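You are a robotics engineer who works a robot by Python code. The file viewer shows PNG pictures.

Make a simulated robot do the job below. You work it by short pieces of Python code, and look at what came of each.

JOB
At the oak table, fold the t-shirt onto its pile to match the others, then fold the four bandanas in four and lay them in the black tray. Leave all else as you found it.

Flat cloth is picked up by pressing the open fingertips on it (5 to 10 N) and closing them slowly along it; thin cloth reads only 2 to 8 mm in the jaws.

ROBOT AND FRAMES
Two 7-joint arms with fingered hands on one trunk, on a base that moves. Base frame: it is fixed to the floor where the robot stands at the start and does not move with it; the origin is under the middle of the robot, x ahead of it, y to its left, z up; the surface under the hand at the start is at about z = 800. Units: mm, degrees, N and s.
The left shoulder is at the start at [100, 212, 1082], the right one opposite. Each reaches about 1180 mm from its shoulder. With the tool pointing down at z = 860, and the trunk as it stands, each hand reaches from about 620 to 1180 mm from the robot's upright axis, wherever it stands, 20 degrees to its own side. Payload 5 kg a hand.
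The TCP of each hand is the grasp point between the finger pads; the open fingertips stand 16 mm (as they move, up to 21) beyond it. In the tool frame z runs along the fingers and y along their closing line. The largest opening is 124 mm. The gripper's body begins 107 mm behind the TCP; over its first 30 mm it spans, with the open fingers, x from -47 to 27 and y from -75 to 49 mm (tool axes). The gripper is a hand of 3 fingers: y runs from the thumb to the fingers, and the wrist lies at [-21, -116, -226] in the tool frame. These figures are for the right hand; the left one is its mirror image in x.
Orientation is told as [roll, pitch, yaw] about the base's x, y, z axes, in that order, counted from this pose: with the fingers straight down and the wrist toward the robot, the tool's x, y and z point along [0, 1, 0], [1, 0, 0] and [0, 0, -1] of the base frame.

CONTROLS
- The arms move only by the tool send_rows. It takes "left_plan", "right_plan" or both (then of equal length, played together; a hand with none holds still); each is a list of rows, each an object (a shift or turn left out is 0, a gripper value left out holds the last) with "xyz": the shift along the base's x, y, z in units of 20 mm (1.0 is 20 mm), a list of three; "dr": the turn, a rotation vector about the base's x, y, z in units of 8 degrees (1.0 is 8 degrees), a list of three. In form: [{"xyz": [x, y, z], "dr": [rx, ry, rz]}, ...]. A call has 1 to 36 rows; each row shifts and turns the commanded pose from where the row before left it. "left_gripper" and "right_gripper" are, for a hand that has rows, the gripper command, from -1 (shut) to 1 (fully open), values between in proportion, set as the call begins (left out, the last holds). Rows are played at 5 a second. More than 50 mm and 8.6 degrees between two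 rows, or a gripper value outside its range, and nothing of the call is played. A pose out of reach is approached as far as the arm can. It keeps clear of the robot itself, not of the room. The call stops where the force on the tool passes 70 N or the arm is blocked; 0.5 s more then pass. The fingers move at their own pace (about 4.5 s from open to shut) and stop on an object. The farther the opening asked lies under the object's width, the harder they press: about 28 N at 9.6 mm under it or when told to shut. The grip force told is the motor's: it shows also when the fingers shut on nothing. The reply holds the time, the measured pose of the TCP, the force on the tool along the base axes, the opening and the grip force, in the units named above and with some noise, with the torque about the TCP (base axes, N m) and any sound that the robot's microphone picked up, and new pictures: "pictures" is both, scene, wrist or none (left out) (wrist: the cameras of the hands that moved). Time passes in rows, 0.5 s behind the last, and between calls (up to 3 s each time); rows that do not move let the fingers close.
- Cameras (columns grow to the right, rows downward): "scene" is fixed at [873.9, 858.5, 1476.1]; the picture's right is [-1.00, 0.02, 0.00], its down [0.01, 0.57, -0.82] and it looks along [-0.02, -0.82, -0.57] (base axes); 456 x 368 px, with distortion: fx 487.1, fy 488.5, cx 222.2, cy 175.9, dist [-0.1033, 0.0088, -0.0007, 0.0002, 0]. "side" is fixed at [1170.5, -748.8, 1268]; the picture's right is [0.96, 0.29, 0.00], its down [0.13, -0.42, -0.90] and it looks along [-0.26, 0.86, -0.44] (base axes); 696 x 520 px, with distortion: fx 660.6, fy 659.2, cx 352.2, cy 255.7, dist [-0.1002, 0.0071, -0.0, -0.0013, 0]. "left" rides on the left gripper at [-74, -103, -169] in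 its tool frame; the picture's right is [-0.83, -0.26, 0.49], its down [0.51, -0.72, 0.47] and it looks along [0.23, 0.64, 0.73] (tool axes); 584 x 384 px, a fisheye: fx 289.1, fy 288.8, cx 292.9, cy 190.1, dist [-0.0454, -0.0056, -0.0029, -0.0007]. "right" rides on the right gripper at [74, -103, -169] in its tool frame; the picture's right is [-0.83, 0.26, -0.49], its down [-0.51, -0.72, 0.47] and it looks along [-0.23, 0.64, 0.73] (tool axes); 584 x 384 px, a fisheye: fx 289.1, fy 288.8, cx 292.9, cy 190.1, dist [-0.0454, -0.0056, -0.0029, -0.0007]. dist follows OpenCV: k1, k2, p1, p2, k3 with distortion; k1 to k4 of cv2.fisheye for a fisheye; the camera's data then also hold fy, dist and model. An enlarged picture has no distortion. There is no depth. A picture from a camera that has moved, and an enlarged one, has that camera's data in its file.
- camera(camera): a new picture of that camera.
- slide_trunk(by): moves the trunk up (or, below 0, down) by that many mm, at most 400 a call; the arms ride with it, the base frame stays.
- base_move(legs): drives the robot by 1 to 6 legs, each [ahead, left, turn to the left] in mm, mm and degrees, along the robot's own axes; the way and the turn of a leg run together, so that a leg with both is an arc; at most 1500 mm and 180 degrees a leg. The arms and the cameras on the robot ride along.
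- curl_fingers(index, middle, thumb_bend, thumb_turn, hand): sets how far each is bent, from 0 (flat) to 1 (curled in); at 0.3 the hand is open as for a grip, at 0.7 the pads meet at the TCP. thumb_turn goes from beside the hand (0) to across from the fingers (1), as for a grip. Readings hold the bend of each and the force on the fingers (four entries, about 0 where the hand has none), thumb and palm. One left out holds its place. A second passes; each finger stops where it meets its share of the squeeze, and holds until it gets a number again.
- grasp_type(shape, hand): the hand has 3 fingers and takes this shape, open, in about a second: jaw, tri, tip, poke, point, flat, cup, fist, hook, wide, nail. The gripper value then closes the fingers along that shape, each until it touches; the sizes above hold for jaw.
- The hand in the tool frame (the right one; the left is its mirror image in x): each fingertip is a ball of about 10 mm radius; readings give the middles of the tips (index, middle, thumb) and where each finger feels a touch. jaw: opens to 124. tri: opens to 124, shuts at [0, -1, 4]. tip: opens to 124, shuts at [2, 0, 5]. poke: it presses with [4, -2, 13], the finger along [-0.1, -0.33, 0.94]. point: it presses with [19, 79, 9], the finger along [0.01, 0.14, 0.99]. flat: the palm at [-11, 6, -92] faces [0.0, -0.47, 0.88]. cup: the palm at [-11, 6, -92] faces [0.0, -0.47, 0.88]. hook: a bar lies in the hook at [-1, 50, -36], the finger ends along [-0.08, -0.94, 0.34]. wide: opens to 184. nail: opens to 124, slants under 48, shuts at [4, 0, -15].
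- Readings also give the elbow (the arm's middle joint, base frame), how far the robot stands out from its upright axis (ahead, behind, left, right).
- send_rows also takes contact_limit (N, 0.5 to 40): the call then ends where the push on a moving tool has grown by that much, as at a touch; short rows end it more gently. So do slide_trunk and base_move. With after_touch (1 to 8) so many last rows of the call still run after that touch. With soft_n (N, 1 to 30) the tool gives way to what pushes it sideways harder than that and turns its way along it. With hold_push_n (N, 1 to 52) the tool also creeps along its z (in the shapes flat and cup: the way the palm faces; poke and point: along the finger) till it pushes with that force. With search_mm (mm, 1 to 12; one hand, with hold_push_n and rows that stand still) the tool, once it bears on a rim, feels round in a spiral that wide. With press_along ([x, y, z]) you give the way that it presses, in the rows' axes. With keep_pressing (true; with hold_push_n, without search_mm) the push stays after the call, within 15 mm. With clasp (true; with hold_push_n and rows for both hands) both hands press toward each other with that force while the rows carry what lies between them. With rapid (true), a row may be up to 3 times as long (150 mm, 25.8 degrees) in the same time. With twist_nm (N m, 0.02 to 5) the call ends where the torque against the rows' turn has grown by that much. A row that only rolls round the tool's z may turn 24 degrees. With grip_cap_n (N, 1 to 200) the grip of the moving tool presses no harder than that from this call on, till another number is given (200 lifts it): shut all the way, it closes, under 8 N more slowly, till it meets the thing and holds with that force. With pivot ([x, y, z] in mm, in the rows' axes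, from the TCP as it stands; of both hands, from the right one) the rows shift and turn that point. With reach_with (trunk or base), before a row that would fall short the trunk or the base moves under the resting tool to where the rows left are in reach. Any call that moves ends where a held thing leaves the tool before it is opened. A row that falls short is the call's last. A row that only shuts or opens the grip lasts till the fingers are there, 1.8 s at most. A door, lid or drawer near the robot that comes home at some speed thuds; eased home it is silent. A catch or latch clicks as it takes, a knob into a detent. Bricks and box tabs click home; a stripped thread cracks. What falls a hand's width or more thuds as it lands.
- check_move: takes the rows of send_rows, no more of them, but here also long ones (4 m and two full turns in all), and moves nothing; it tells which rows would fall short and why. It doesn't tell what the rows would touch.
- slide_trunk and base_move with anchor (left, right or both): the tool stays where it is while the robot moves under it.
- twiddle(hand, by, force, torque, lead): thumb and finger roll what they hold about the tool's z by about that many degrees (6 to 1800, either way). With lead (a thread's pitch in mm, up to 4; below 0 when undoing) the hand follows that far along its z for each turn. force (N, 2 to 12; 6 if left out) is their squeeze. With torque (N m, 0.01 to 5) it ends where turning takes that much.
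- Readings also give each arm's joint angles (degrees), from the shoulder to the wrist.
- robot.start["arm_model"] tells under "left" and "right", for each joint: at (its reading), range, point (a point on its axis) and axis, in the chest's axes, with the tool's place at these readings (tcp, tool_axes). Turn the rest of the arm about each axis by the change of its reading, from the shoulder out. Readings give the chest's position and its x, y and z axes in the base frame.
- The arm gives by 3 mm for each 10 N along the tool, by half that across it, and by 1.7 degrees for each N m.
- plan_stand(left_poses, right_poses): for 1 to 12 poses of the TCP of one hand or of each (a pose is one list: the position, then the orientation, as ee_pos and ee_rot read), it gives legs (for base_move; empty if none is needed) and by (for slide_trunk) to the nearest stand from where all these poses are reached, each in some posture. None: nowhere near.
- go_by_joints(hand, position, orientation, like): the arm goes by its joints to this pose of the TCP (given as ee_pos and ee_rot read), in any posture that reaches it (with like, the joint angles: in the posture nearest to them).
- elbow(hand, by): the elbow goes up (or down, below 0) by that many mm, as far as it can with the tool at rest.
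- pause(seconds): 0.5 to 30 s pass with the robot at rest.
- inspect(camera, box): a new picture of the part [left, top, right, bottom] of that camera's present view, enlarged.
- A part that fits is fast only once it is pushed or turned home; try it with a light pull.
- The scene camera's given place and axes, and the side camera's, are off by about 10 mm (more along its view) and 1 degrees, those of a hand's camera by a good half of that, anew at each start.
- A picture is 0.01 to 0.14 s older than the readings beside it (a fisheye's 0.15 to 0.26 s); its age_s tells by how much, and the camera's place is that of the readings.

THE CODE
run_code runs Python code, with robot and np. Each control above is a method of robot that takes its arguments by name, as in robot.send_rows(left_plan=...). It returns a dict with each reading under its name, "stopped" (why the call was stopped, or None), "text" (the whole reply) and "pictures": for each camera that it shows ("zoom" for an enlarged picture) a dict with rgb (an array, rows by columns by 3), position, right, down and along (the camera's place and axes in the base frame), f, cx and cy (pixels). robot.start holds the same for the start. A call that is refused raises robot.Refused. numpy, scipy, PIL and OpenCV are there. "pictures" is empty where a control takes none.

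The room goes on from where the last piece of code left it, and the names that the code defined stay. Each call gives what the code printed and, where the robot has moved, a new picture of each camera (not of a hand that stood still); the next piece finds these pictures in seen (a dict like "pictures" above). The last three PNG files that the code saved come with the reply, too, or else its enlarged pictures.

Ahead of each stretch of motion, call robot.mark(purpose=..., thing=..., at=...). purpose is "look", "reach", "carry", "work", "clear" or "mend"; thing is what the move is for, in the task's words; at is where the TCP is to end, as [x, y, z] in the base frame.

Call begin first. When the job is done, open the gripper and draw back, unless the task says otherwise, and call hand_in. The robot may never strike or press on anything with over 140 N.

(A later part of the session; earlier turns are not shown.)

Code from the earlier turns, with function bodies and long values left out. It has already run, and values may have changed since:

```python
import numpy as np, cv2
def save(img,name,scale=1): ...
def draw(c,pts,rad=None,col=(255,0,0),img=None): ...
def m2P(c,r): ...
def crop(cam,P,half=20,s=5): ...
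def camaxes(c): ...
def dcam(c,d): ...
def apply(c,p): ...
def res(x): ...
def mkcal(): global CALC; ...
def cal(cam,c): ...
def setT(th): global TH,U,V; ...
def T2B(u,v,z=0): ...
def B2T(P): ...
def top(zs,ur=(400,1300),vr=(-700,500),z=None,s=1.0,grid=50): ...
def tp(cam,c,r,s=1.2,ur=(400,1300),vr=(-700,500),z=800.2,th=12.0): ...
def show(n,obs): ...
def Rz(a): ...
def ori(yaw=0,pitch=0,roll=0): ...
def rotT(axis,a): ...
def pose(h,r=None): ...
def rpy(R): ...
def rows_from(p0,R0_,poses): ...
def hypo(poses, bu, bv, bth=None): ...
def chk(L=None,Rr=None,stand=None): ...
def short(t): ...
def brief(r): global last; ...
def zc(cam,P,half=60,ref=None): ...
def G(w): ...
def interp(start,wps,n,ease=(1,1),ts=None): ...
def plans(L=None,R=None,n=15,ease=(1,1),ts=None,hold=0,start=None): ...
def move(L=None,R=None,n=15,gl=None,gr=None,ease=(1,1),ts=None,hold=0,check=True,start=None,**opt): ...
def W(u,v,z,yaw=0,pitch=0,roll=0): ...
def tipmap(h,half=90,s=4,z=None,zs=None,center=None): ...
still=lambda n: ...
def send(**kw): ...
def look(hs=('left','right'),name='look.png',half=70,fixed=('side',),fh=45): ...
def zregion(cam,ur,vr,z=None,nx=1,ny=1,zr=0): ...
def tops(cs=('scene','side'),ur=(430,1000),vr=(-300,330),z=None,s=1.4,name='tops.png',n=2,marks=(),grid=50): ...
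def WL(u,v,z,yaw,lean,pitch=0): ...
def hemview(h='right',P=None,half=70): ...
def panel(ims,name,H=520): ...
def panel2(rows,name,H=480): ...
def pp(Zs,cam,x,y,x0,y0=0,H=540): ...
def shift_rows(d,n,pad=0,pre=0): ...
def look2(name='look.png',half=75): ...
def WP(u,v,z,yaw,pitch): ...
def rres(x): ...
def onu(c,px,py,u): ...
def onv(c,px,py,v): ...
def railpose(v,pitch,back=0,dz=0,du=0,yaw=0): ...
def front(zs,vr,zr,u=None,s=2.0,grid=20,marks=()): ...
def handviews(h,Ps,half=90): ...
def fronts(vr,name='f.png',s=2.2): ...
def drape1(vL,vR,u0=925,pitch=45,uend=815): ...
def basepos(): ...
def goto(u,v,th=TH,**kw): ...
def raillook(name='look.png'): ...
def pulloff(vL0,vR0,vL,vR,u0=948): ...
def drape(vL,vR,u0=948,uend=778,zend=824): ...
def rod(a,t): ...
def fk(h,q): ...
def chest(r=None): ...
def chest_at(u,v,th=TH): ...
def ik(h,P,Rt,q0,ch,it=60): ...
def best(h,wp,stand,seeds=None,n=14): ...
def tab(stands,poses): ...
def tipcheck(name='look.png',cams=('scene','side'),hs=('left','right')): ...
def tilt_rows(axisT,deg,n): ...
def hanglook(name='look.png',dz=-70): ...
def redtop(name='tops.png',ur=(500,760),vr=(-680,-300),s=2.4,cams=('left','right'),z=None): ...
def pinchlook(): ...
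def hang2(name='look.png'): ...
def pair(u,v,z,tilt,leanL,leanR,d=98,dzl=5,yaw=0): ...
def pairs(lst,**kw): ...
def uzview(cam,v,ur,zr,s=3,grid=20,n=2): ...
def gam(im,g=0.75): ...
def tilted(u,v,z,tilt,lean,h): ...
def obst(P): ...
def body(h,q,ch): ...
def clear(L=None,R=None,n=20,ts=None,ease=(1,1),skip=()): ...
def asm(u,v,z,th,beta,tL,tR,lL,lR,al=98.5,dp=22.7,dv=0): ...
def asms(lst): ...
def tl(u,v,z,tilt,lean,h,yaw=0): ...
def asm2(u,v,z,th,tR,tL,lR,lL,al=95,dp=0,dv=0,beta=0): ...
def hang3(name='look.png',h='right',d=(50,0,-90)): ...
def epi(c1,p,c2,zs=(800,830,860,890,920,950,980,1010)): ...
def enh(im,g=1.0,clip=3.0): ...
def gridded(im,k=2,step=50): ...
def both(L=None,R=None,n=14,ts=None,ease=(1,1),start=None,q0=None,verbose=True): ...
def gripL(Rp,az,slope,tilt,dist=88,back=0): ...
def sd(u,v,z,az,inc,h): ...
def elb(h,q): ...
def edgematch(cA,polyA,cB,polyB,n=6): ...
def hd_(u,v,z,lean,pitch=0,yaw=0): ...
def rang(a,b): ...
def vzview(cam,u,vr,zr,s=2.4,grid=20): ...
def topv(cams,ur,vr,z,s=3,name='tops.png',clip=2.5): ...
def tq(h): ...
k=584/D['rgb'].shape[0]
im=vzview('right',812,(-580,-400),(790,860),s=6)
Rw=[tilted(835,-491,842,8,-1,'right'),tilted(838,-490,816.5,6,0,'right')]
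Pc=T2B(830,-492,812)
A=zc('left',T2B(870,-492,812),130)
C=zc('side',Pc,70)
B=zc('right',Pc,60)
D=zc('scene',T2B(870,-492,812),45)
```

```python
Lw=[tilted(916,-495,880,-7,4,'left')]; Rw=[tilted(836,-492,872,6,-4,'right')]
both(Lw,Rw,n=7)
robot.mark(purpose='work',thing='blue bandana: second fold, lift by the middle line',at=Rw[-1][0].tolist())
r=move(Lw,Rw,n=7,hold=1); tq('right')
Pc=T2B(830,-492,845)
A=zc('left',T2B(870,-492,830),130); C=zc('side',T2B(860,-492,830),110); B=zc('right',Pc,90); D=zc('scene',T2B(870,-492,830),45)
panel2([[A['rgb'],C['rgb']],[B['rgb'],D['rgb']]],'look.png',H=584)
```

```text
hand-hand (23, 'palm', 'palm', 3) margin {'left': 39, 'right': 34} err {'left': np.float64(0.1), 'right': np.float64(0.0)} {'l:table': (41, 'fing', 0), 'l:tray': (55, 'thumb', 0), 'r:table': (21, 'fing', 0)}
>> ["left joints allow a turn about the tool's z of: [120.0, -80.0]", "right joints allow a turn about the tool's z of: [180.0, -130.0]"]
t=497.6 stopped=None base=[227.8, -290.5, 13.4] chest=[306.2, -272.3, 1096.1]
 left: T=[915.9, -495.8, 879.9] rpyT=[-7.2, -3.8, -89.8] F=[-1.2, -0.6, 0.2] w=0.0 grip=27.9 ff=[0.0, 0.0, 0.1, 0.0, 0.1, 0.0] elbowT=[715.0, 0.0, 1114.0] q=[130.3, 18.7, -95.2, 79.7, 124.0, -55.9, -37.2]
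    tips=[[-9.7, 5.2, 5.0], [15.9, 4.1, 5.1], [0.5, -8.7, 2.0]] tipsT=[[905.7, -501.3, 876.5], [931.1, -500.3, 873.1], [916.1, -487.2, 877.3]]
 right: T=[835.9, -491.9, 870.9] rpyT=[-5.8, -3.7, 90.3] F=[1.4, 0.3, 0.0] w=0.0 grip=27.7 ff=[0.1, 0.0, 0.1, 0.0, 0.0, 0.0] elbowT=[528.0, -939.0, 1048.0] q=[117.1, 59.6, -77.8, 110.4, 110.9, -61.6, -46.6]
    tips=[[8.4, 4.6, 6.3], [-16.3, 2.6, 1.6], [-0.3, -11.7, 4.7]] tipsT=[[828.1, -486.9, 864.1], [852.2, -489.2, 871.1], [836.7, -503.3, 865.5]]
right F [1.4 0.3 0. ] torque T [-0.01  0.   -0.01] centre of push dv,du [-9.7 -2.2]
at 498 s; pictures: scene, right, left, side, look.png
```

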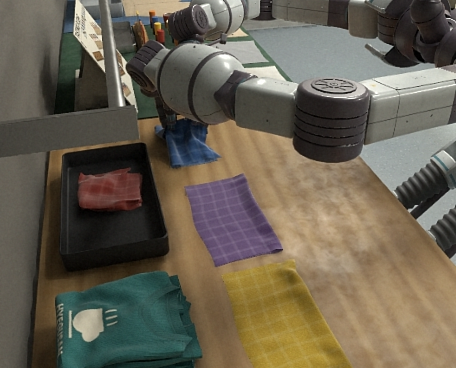

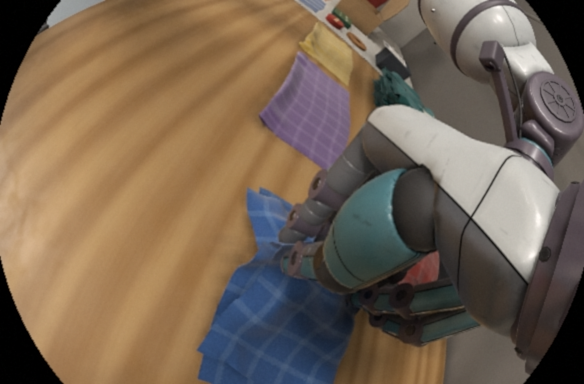

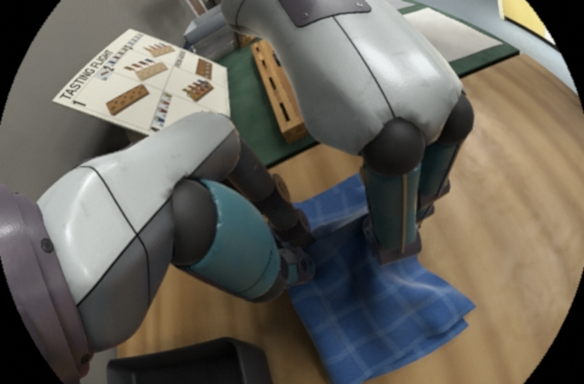

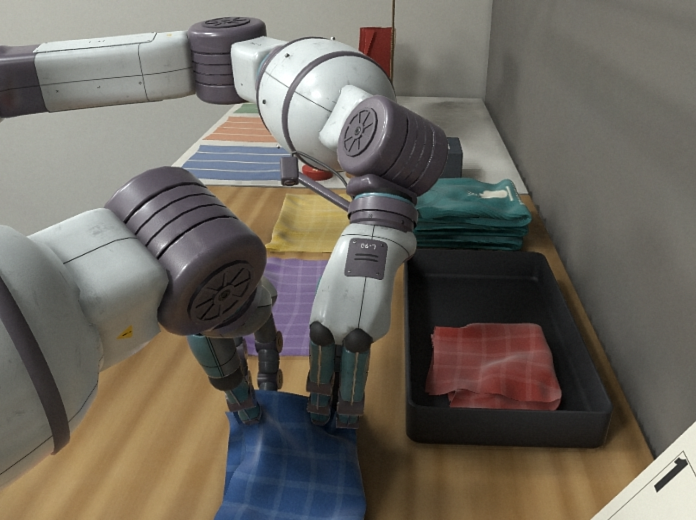

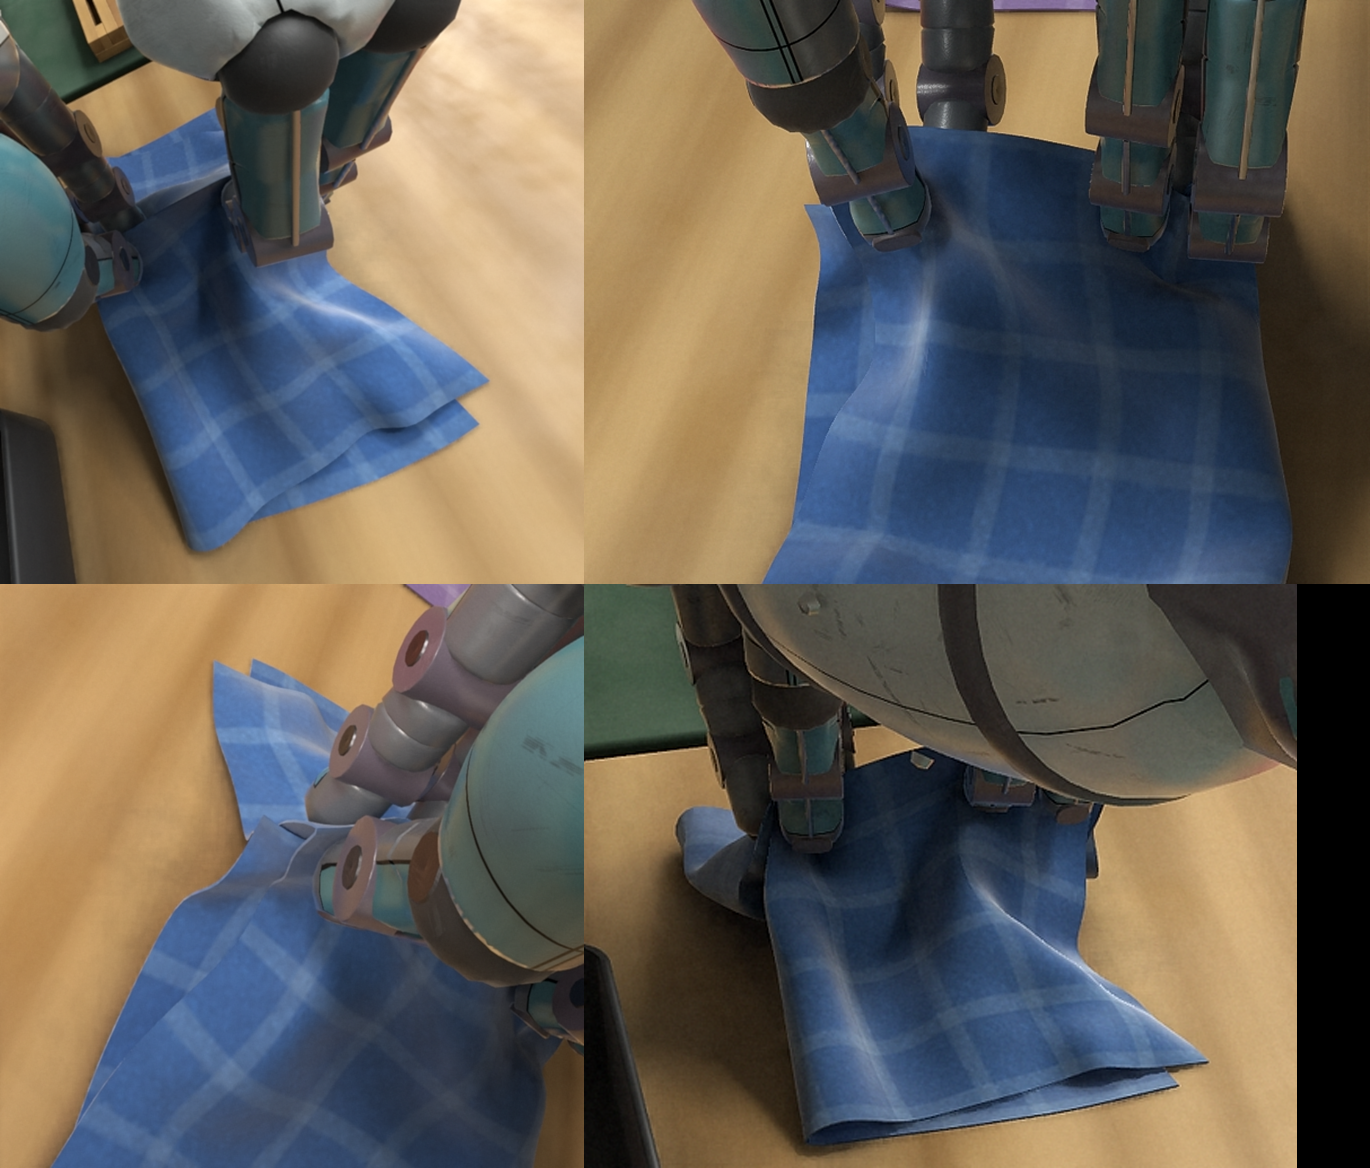

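```python
def two(u,v,z,lL,lR,tL=-7,tR=6,d=78.5,dz=-4,dv=0):
    """u,v,z: far (left) TCP, true height; right TCP d nearer, dz higher, dv aside"""
    return tilted(u,v,z+5,tL,lL,'left'),tilted(u-d,v+dv,z+dz,tR,lR,'right')
def twos(lst):
    o=[two(*a) if not isinstance(a[-1],dict) else two(*a[:-1],**a[-1]) for a in lst]; return [x[0] for x in o],[x[1] for x in o]
Lw,Rw=twos([(918,-492,940,9,-9),(935,-455,1008,14,-14)])
both(Lw,Rw,n=11)
robot.mark(purpose='carry',thing='blue bandana',at=Lw[-1][0].tolist())
r=move(Lw,Rw,n=11,hold=2)
m=(pose('left')[0]+pose('right')[0])/2+np.array([0,0,-70])
A=zc('left',m,110); C=zc('side',m,140); B=zc('right',m,110); D=zc('scene',m,45)
panel2([[A['rgb'],C['rgb']],[B['rgb'],D['rgb']]],'look.png',H=584)
save(uzview('side',-458,(790,1000),(830,1040),s=3.5),'e.png')
```

```text
hand-hand (23, 'palm', 'palm', 0) margin {'left': 33, 'right': 34} err {'left': np.float64(0.0), 'right': np.float64(0.0)} {'l:rail': (57, 'wrist', 10)}
>> ["left joints allow a turn about the tool's z of: [90.0, -230.0]", "right joints allow a turn about the tool's z of: [210.0, -140.0]"]
t=501.1 stopped=None base=[227.8, -290.5, 13.4] chest=[306.0, -272.1, 1096.3]
 left: T=[934.7, -453.9, 1012.8] rpyT=[-7.2, -13.7, -88.0] F=[-1.4, -0.8, 0.4] w=0.0 grip=28.0 ff=[0.0, 0.0, 0.0, 0.0, 0.0, 0.0] elbowT=[696.0, 50.0, 1143.0] q=[133.4, 24.9, -87.0, 79.5, 131.5, -59.4, -39.7]
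    tips=[[-9.7, 5.2, 5.0], [15.9, 4.1, 5.1], [1.2, -9.6, 3.0]] tipsT=[[924.6, -460.2, 1010.4], [950.0, -459.0, 1006.9], [935.2, -445.3, 1007.5]]
 right: T=[857.0, -455.3, 1004.3] rpyT=[-6.1, -14.0, 91.2] F=[1.3, 0.5, 0.0] w=0.0 grip=28.0 ff=[0.0, 0.0, 0.1, 0.1, 0.0, 0.0] elbowT=[554.0, -920.0, 1071.0] q=[121.3, 55.8, -69.8, 105.0, 121.9, -64.3, -46.0]
    tips=[[8.4, 4.6, 6.3], [-16.3, 2.6, 1.6], [-0.3, -11.7, 4.7]] tipsT=[[849.2, -449.3, 998.5], [873.3, -452.5, 1005.1], [858.0, -465.5, 997.0]]
at 502 s; pictures: scene, right, left, side, look.png, e.png
```

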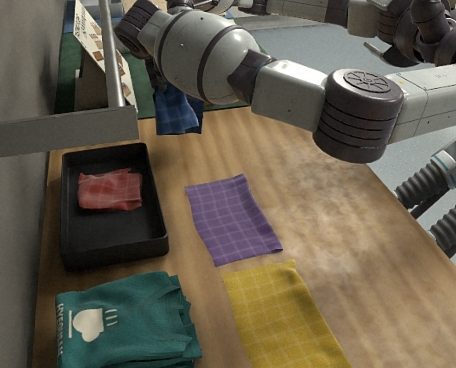

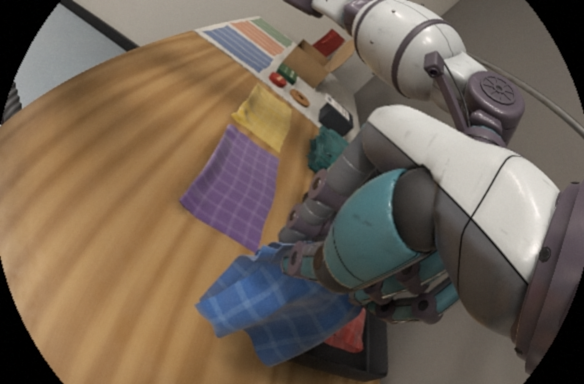

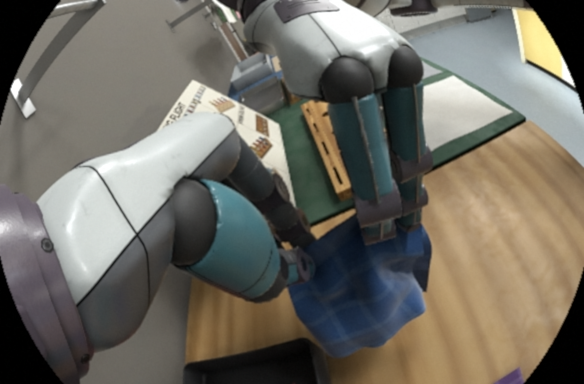

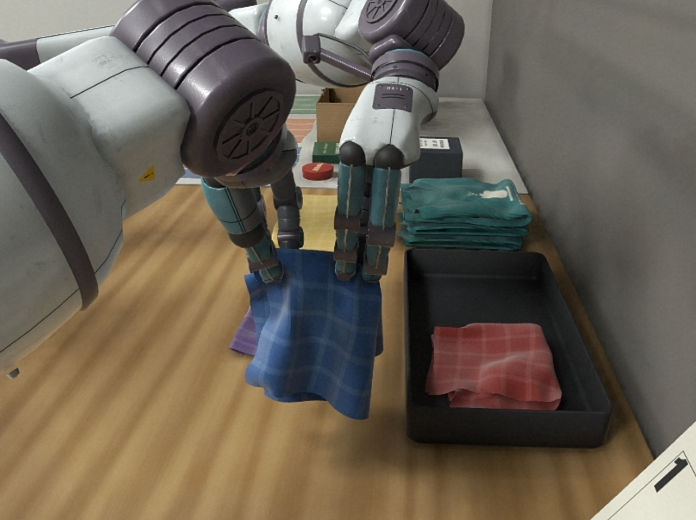

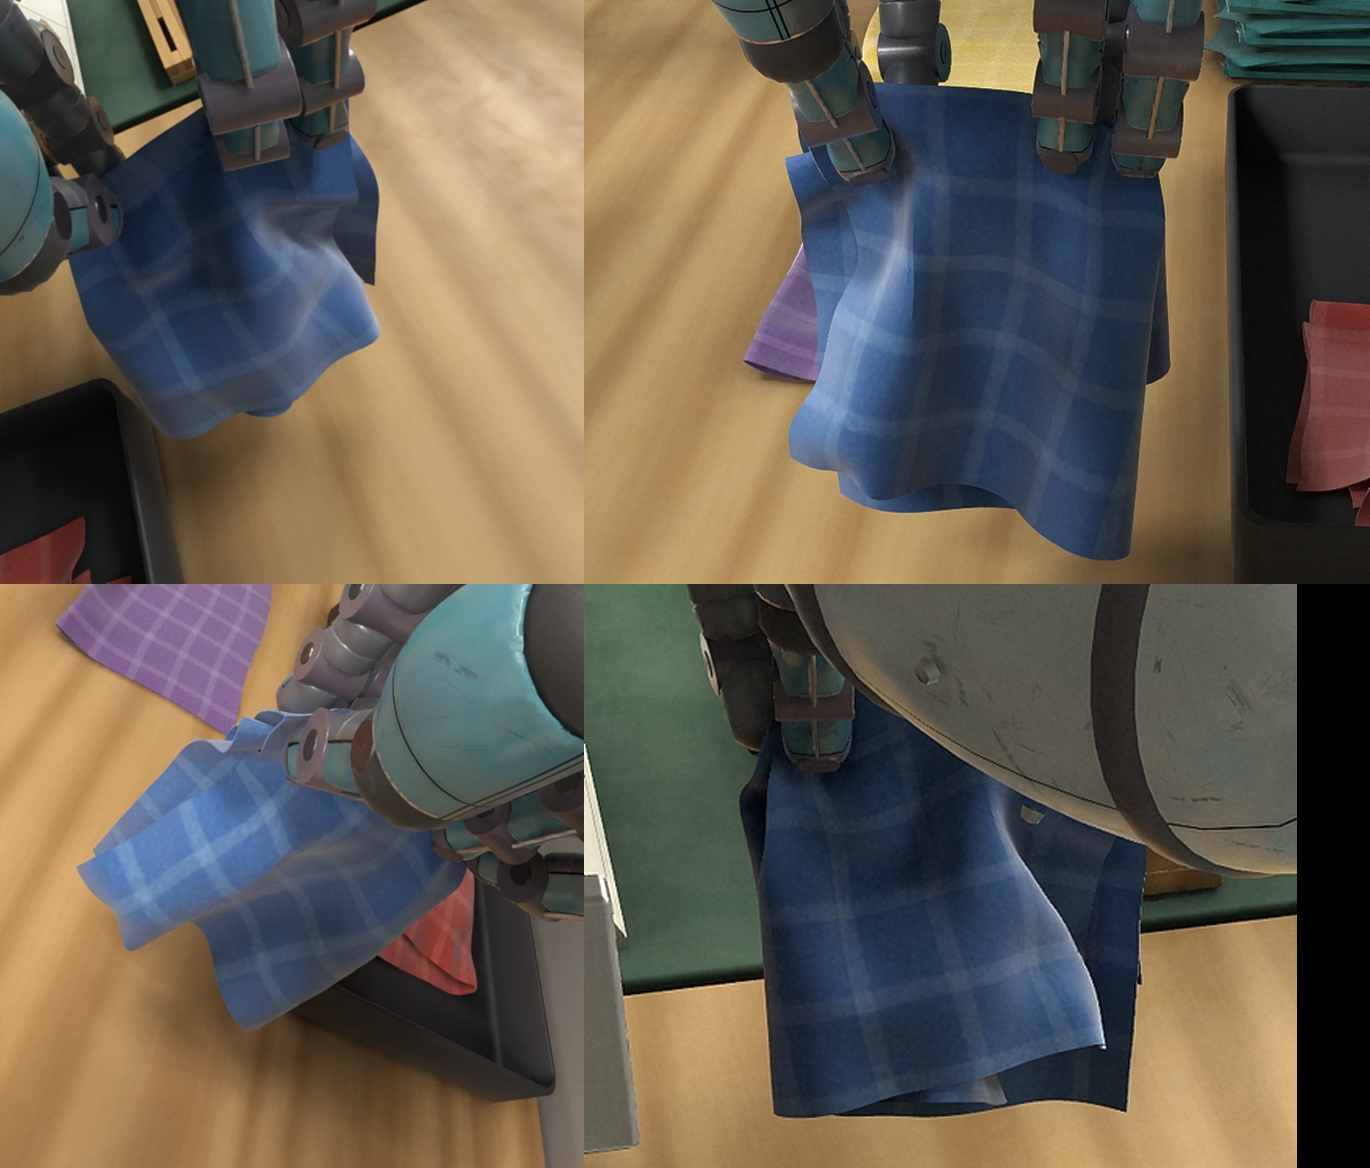

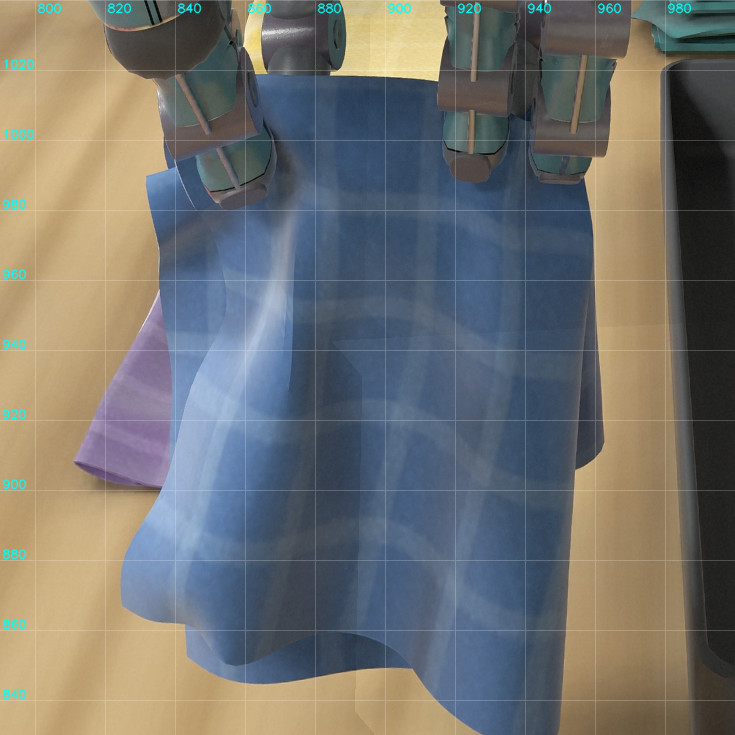

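```python
kC=584/C['rgb'].shape[0]; kD=584/D['rgb'].shape[0]
cC=lambda x,y:(C,(x-584)/kC,y/kC); cD=lambda x,y:(D,(x-584)/kD,(y-584)/kD); cB=lambda x,y:(B,x,y-584); cA=lambda x,y:(A,x,y)
show('-v fold corner',[cC(1122,559),cB(250,1029)])
show('+v fold corner',[cD(780,1115),cC(1165,375)])
show('-v outer open corner',[cC(790,455),cB(78,868)])
show('+v outer open corner',[cD(1103,1049),cA(378,335)])
show('-v inner open corner',[cD(1127,1111),cC(841,494)])
topv(('side','scene'),(970,1210),(-470,-70),815,s=2.4,clip=1.5)
```

```text
-v fold corner [ 946.1 -493.5  853.9] [3.6 3.6]
+v fold corner [ 959.4 -418.7  883.6] [0.8 0.8]
-v outer open corner [ 829.8 -478.4  882.3] [1.2 1.2]
+v outer open corner [ 856.3 -418.1  893.1] [0.7 0.7]
-v inner open corner [ 842.1 -454.2  848.5] [0.1 0.1]
at 502 s; pictures: tops.png
```

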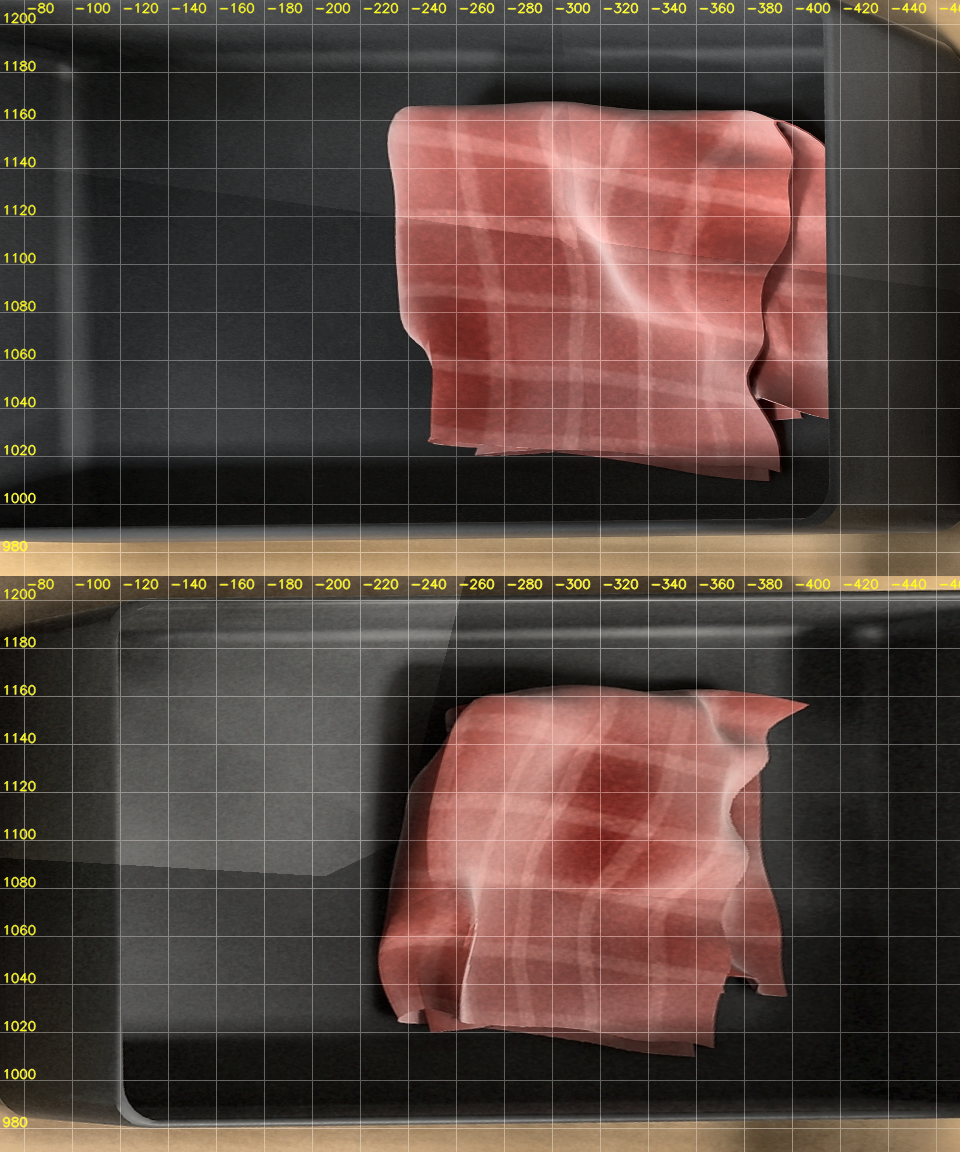

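```python
k_=dict(d=77.5)
car=[(1020,-350,1018,21,-20,k_),(1105,-225,1016,21,-20,k_),(1132,-182,992,10,-20,k_)]
drp=[(1132,-200,976,0,-20,k_),(1132,-250,967,-8,-21,k_),(1132,-295,942,-14,-22,k_),(1132,-336,898,-19,-23,k_),(1132,-372,847,-21,-24,k_)]
L1,R1=twos(car); L2,R2=twos(drp)
qs,en=both(L1,R1,n=16); print({h:np.round(q).tolist() for h,q in qs.items()})
qs,en=both(L2,R2,n=20,start=en,q0=qs); print({h:np.round(q).tolist() for h,q in qs.items()})
print(short(robot.check_move(**plans(L1+L2,R1+R2,36))['text']))
```

```text
hand-hand (14, 'palm', 'palm', 15) margin {'left': 13, 'right': 39} err {'left': np.float64(13.2), 'right': np.float64(0.0)} {'l:rail': (38, 'fore', 13), 'l:wall': (32, 'wrist', 12), 'r:rail': (53, 'wrist', 11)}
{'left': [132.0, 12.0, -84.0, 15.0, 132.0, -98.0, -78.0], 'right': [123.0, 16.0, -73.0, 62.0, 119.0, -61.0, -55.0]}
hand-hand (-12, 'palm', 'palm', 19) margin {'left': 13, 'right': 39} err {'left': np.float64(32.1), 'right': np.float64(0.0)} {'l:rail': (28, 'fore', 6), 'l:wall': (29, 'wrist', 5), 'l:table': (41, 'fing', 19), 'l:tray': (23, 'fing', 19), 'r:table': (36, 'thumb', 19), 'r:tray': (15, 'thumb', 19)}
{'left': [128.0, -7.0, -93.0, 15.0, 111.0, -90.0, -68.0], 'right': [109.0, 32.0, -68.0, 67.0, 125.0, -64.0, -73.0]}
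left hand would fall short: row 18, 19, 23, 25, 28, 31, 36 (row 18: the arm is stretched; short by 14.0 mm and 2.0 degrees; no clear posture reaches the last pose from here; it does with the base 100.0 mm ahead and 0.0 to the left and the trunk moved by -150.0; it does with the tool turned by [5.0, -28.0, -11.0] degrees about the base axes; with reach_with the robot looks for a place from which the rows are in reach)
at 502 s; pictures: scene, side
```

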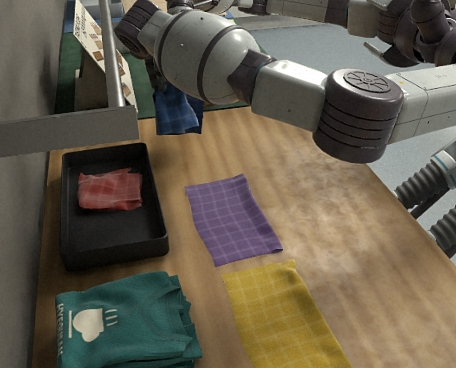

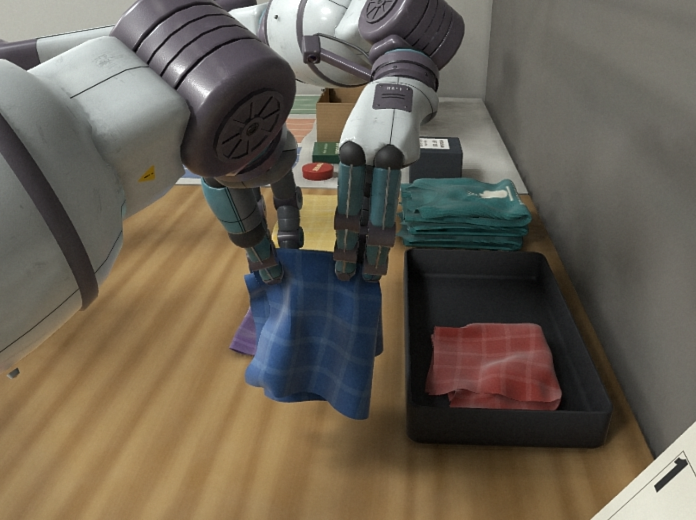

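```python
def mk(tL,tR,U_=1130,d=77.5):
    k0=dict(d=d,tL=(tL-7)/2,tR=(tR+6)/2); k_=dict(d=d,tL=tL,tR=tR)
    car=[(1020,-350,1018,21,-20,k0),(1105,-225,1016,21,-20,k_),(U_,-182,992,10,-20,k_)]
    drp=[(U_,-200,976,0,-20,k_),(U_,-250,967,-8,-21,k_),(U_,-295,942,-14,-22,k_),(U_,-336,898,-19,-23,k_),(U_,-372,847,-21,-24,k_)]
    return twos(car),twos(drp)
for tL,tR in ((3,16),(6,20),(9,22)):
    (L1,R1),(L2,R2)=mk(tL,tR); print(tL,tR)
    qs,en=both(L1,R1,n=16)
    qs,en=both(L2,R2,n=20,start=en,q0=qs); print({h:np.round(q).tolist() for h,q in qs.items()})
    print(short(robot.check_move(**plans(L1+L2,R1+R2,36))['text']))
```

```text
3 16
hand-hand (28, 'palm', 'palm', 15) margin {'left': 27, 'right': 40} err {'left': np.float64(0.0), 'right': np.float64(0.0)} {'l:rail': (32, 'fore', 13), 'l:wall': (54, 'wrist', 15)}
hand-hand (18, 'palm', 'palm', 19) margin {'left': 21, 'right': 42} err {'left': np.float64(0.0), 'right': np.float64(0.0)} {'l:rail': (20, 'fore', 7), 'l:wall': (55, 'wrist', 0), 'l:table': (41, 'fing', 19), 'l:tray': (19, 'fing', 19), 'r:table': (36, 'thumb', 19), 'r:tray': (15, 'thumb', 19)}
{'left': [130.0, -2.0, -100.0, 25.0, 114.0, -79.0, -65.0], 'right': [107.0, 35.0, -66.0, 74.0, 122.0, -57.0, -78.0]}
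every row is in reach
6 20
hand-hand (28, 'palm', 'palm', 0) margin {'left': 28, 'right': 40} err {'left': np.float64(0.0), 'right': np.float64(0.0)} {'l:rail': (31, 'fore', 13)}
hand-hand (19, 'palm', 'palm', 19) margin {'left': 24, 'right': 44} err {'left': np.float64(0.0), 'right': np.float64(0.1)} {'l:rail': (18, 'fore', 7), 'l:table': (41, 'fing', 19), 'l:tray': (18, 'fing', 19), 'r:table': (36, 'thumb', 19), 'r:tray': (14, 'thumb', 19), 'r:right table': (59, 'fore', 19)}
{'left': [131.0, 1.0, -100.0, 34.0, 112.0, -75.0, -61.0], 'right': [106.0, 36.0, -66.0, 76.0, 120.0, -54.0, -80.0]}
every row is in reach
9 22
hand-hand (28, 'palm', 'palm', 15) margin {'left': 29, 'right': 40} err {'left': np.float64(0.0), 'right': np.float64(0.0)} {'l:rail': (31, 'fore', 14)}
hand-hand (17, 'palm', 'palm', 19) margin {'left': 27, 'right': 44} err {'left': np.float64(0.0), 'right': np.float64(0.1)} {'l:rail': (17, 'fore', 7), 'l:table': (40, 'fing', 19), 'l:tray': (18, 'fing', 19), 'r:table': (36, 'thumb', 19), 'r:tray': (14, 'thumb', 19), 'r:right table': (57, 'fore', 19)}
{'left': [131.0, 4.0, -101.0, 41.0, 110.0, -71.0, -58.0], 'right': [105.0, 37.0, -66.0, 77.0, 120.0, -53.0, -81.0]}
every row is in reach
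at 502 s; pictures: scene, side
```

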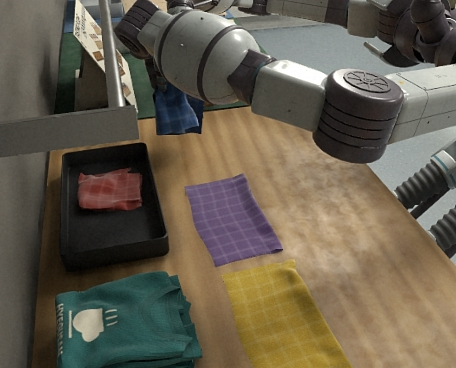

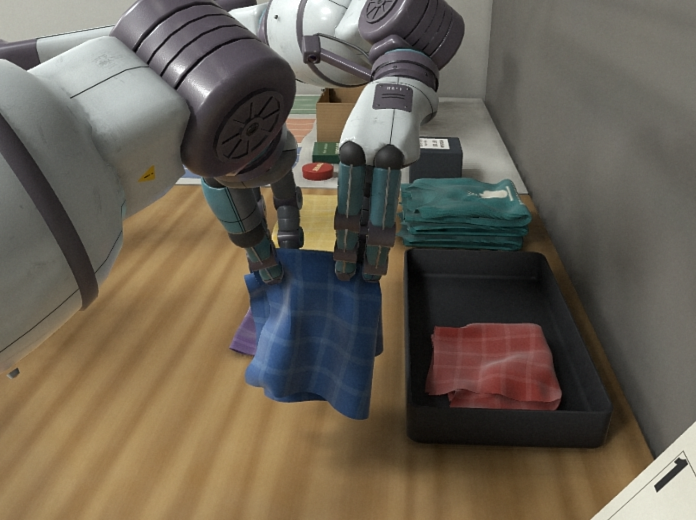

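```python
(L1,R1),(L2,R2)=mk(5,16)
robot.mark(purpose='carry',thing='blue bandana',at=L2[-1][0].tolist())
r=move(L1,R1,n=17,hold=1)
m=(pose('left')[0]+pose('right')[0])/2+np.array([0,0,-100])
A=zc('left',m,110); C=zc('side',m,100); B=zc('right',m,110); D=zc('scene',m,55)
panel2([[A['rgb'],C['rgb']],[B['rgb'],D['rgb']]],'look.png',H=584)
```

```text
>> ["left joints allow a turn about the tool's z of: [10.0, -210.0]", "right joints allow a turn about the tool's z of: [30.0, -120.0]"]
t=506.3 stopped=None base=[227.7, -290.5, 13.4] chest=[305.6, -272.1, 1097.2]
 left: T=[1130.1, -181.8, 997.4] rpyT=[5.1, -10.0, -91.1] F=[-0.3, 0.2, 0.0] w=0.0 grip=28.3 ff=[0.1, 0.1, 0.0, 0.1, 0.1, 0.0] elbowT=[702.0, 38.0, 1131.0] q=[131.4, 23.4, -82.7, 37.3, 130.1, -83.6, -77.6]
    tips=[[-9.3, 8.0, 6.8], [15.9, 4.1, 5.1], [-0.1, -6.5, 3.0]] tipsT=[[1121.3, -190.8, 991.3], [1146.3, -186.8, 994.5], [1130.4, -175.9, 993.3]]
 right: T=[1052.3, -181.4, 988.0] rpyT=[-17.2, -19.4, 96.0] F=[-0.1, -0.4, 0.4] w=0.0 grip=27.9 ff=[0.0, 0.0, 0.1, 0.0, 0.1, 0.0] elbowT=[717.0, -671.0, 1062.0] q=[121.9, 19.6, -72.7, 70.2, 113.5, -53.7, -57.2]
    tips=[[8.4, 4.6, 6.3], [-15.9, 3.8, 4.6], [-0.8, -11.1, 3.3]] tipsT=[[1045.4, -174.9, 981.5], [1068.4, -176.2, 989.6], [1055.0, -190.7, 981.6]]
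at 507 s; pictures: scene, right, left, side, look.png
```

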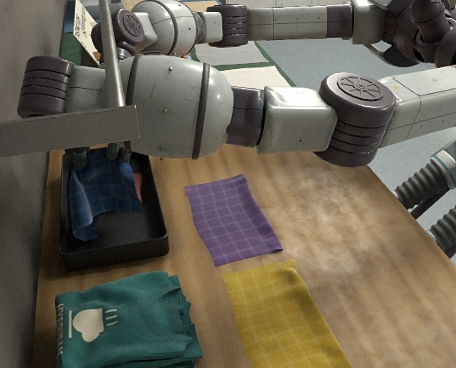

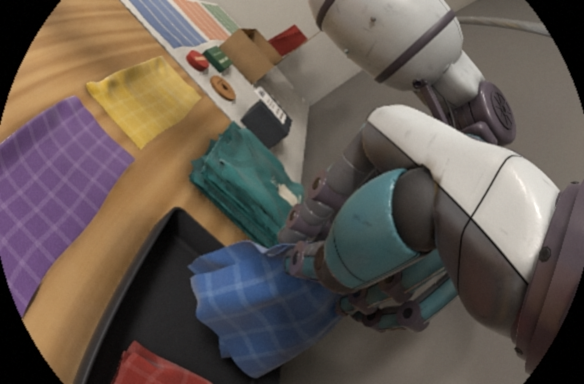

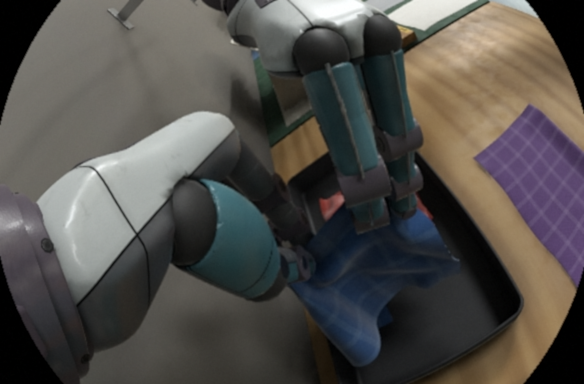

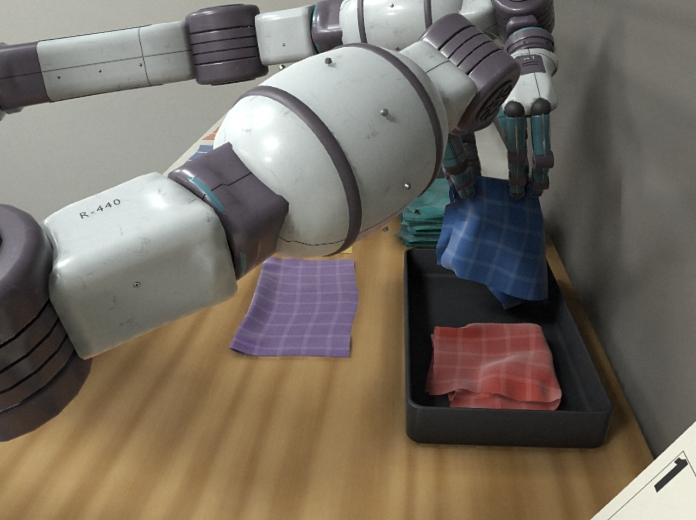

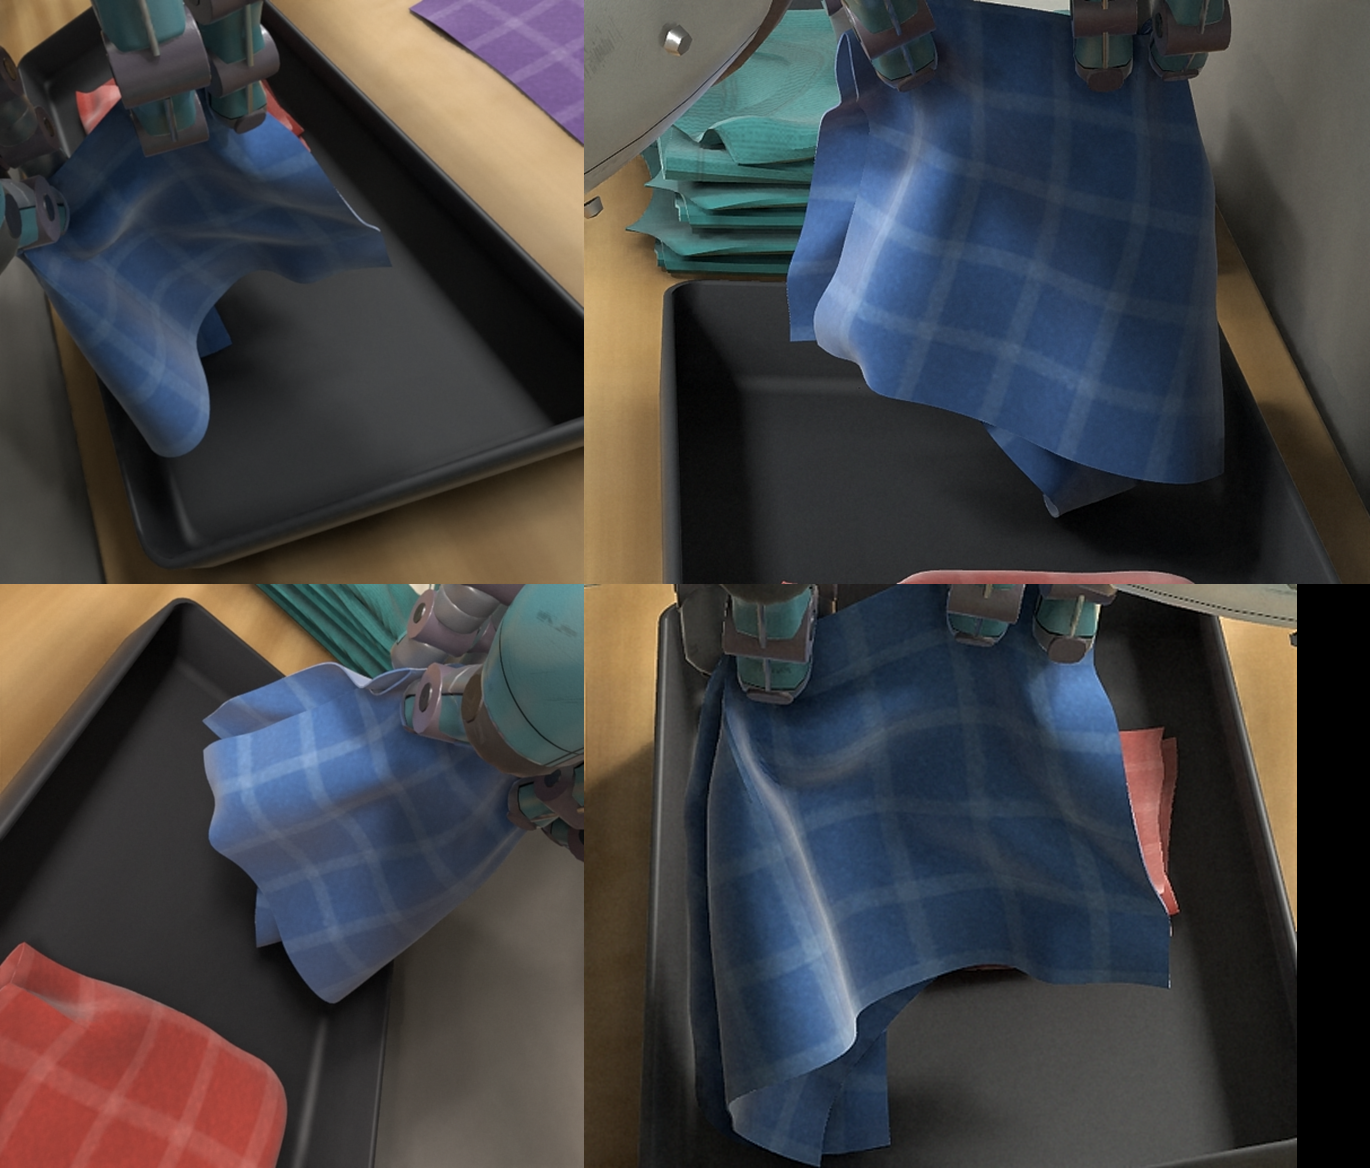

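```python
def asm3(u,v,z,th,tL,tR,lL,lR,al=77,dp=4,dv=0):
    t=np.radians(th); off=al*np.array([-np.cos(t),0,-np.sin(t)])+dp*np.array([np.sin(t),0,-np.cos(t)])
    return tilted(u,v,z+5,tL,lL,'left'),tilted(u+off[0],v+dv,z+off[2],tR,lR,'right')
def asm3s(lst):
    o=[asm3(*a) for a in lst]; return [x[0] for x in o],[x[1] for x in o]
Lw,Rw=asm3s([(1100,-200,1045,28,27,37,12,-16),(1050,-240,1085,64,55,64,12,-12)])
qs,en=both(Lw,Rw,n=13); print({h:(np.round(q).tolist(),elb(h,q)) for h,q in qs.items()})
robot.mark(purpose='mend',thing='blue bandana: inner layer slipped, let it fall back into the fold',at=Lw[-1][0].tolist())
r=move(Lw,Rw,n=13,hold=3)
def look4(m,hs=(110,110,110,55),name='look.png'):
    global A,B,C,D
    A=zc('left',m,hs[0]); C=zc('side',m,hs[1]); B=zc('right',m,hs[2]); D=zc('scene',m,hs[3])
    panel2([[A['rgb'],C['rgb']],[B['rgb'],D['rgb']]],name,H=584)
cC=lambda x,y:(C,(x-584)/(584/C['rgb'].shape[0]),y/(584/C['rgb'].shape[0])); cD=lambda x,y:(D,(x-584)/(584/D['rgb'].shape[0]),(y-584)/(584/D['rgb'].shape[0]))
if r: look4(pose('left')[0]+np.array([0,0,-95]))
```

```text
hand-hand (21, 'palm', 'palm', 12) margin {'left': 34, 'right': 39} err {'left': np.float64(0.0), 'right': np.float64(0.0)} {'l:rail': (5, 'wrist', 5)}
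{'left': ([132.0, 49.0, -82.0, 97.0, 106.0, -35.0, -73.0], ([588.0, 219.0, 1125.0], [901.0, -80.0, 1220.0])), 'right': ([122.0, 36.0, -81.0, 105.0, 54.0, -29.0, -33.0], ([662.0, -796.0, 1064.0], [852.0, -400.0, 1119.0]))}
>> ["left joints allow a turn about the tool's z of: [170.0, -20.0]", "right joints allow a turn about the tool's z of: [220.0, -230.0]"]
t=510.2 stopped=None base=[227.8, -290.4, 13.4] chest=[305.8, -272.1, 1096.7]
 left: T=[1049.7, -240.5, 1089.4] rpyT=[55.8, -7.1, -100.2] F=[-1.1, 0.0, 0.4] w=0.0 grip=28.1 ff=[0.0, 0.1, 0.0, 0.0, 0.1, 0.0] elbowT=[588.0, 219.0, 1124.0] q=[131.9, 49.2, -81.8, 97.0, 106.1, -34.3, -73.5]
    tips=[[-9.3, 8.0, 6.8], [15.8, 4.8, 5.2], [0.4, -7.6, 3.8]] tipsT=[[1048.4, -249.8, 1079.0], [1062.0, -246.3, 1100.1], [1054.3, -233.9, 1086.7]]
 right: T=[1019.0, -240.1, 1014.0] rpyT=[-64.4, -5.4, 100.6] F=[0.0, -0.4, 0.3] w=0.0 grip=28.0 ff=[0.0, 0.0, 0.1, 0.0, 0.0, 0.0] elbowT=[663.0, -797.0, 1066.0] q=[122.8, 36.3, -81.4, 105.4, 53.4, -29.3, -32.4]
    tips=[[10.0, 5.7, 5.7], [-15.9, 3.8, 4.6], [-0.8, -11.1, 3.3]] tipsT=[[1018.6, -233.3, 1003.1], [1029.4, -235.5, 1026.7], [1024.3, -250.2, 1012.3]]
at 511 s; pictures: scene, right, left, side, look.png
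```

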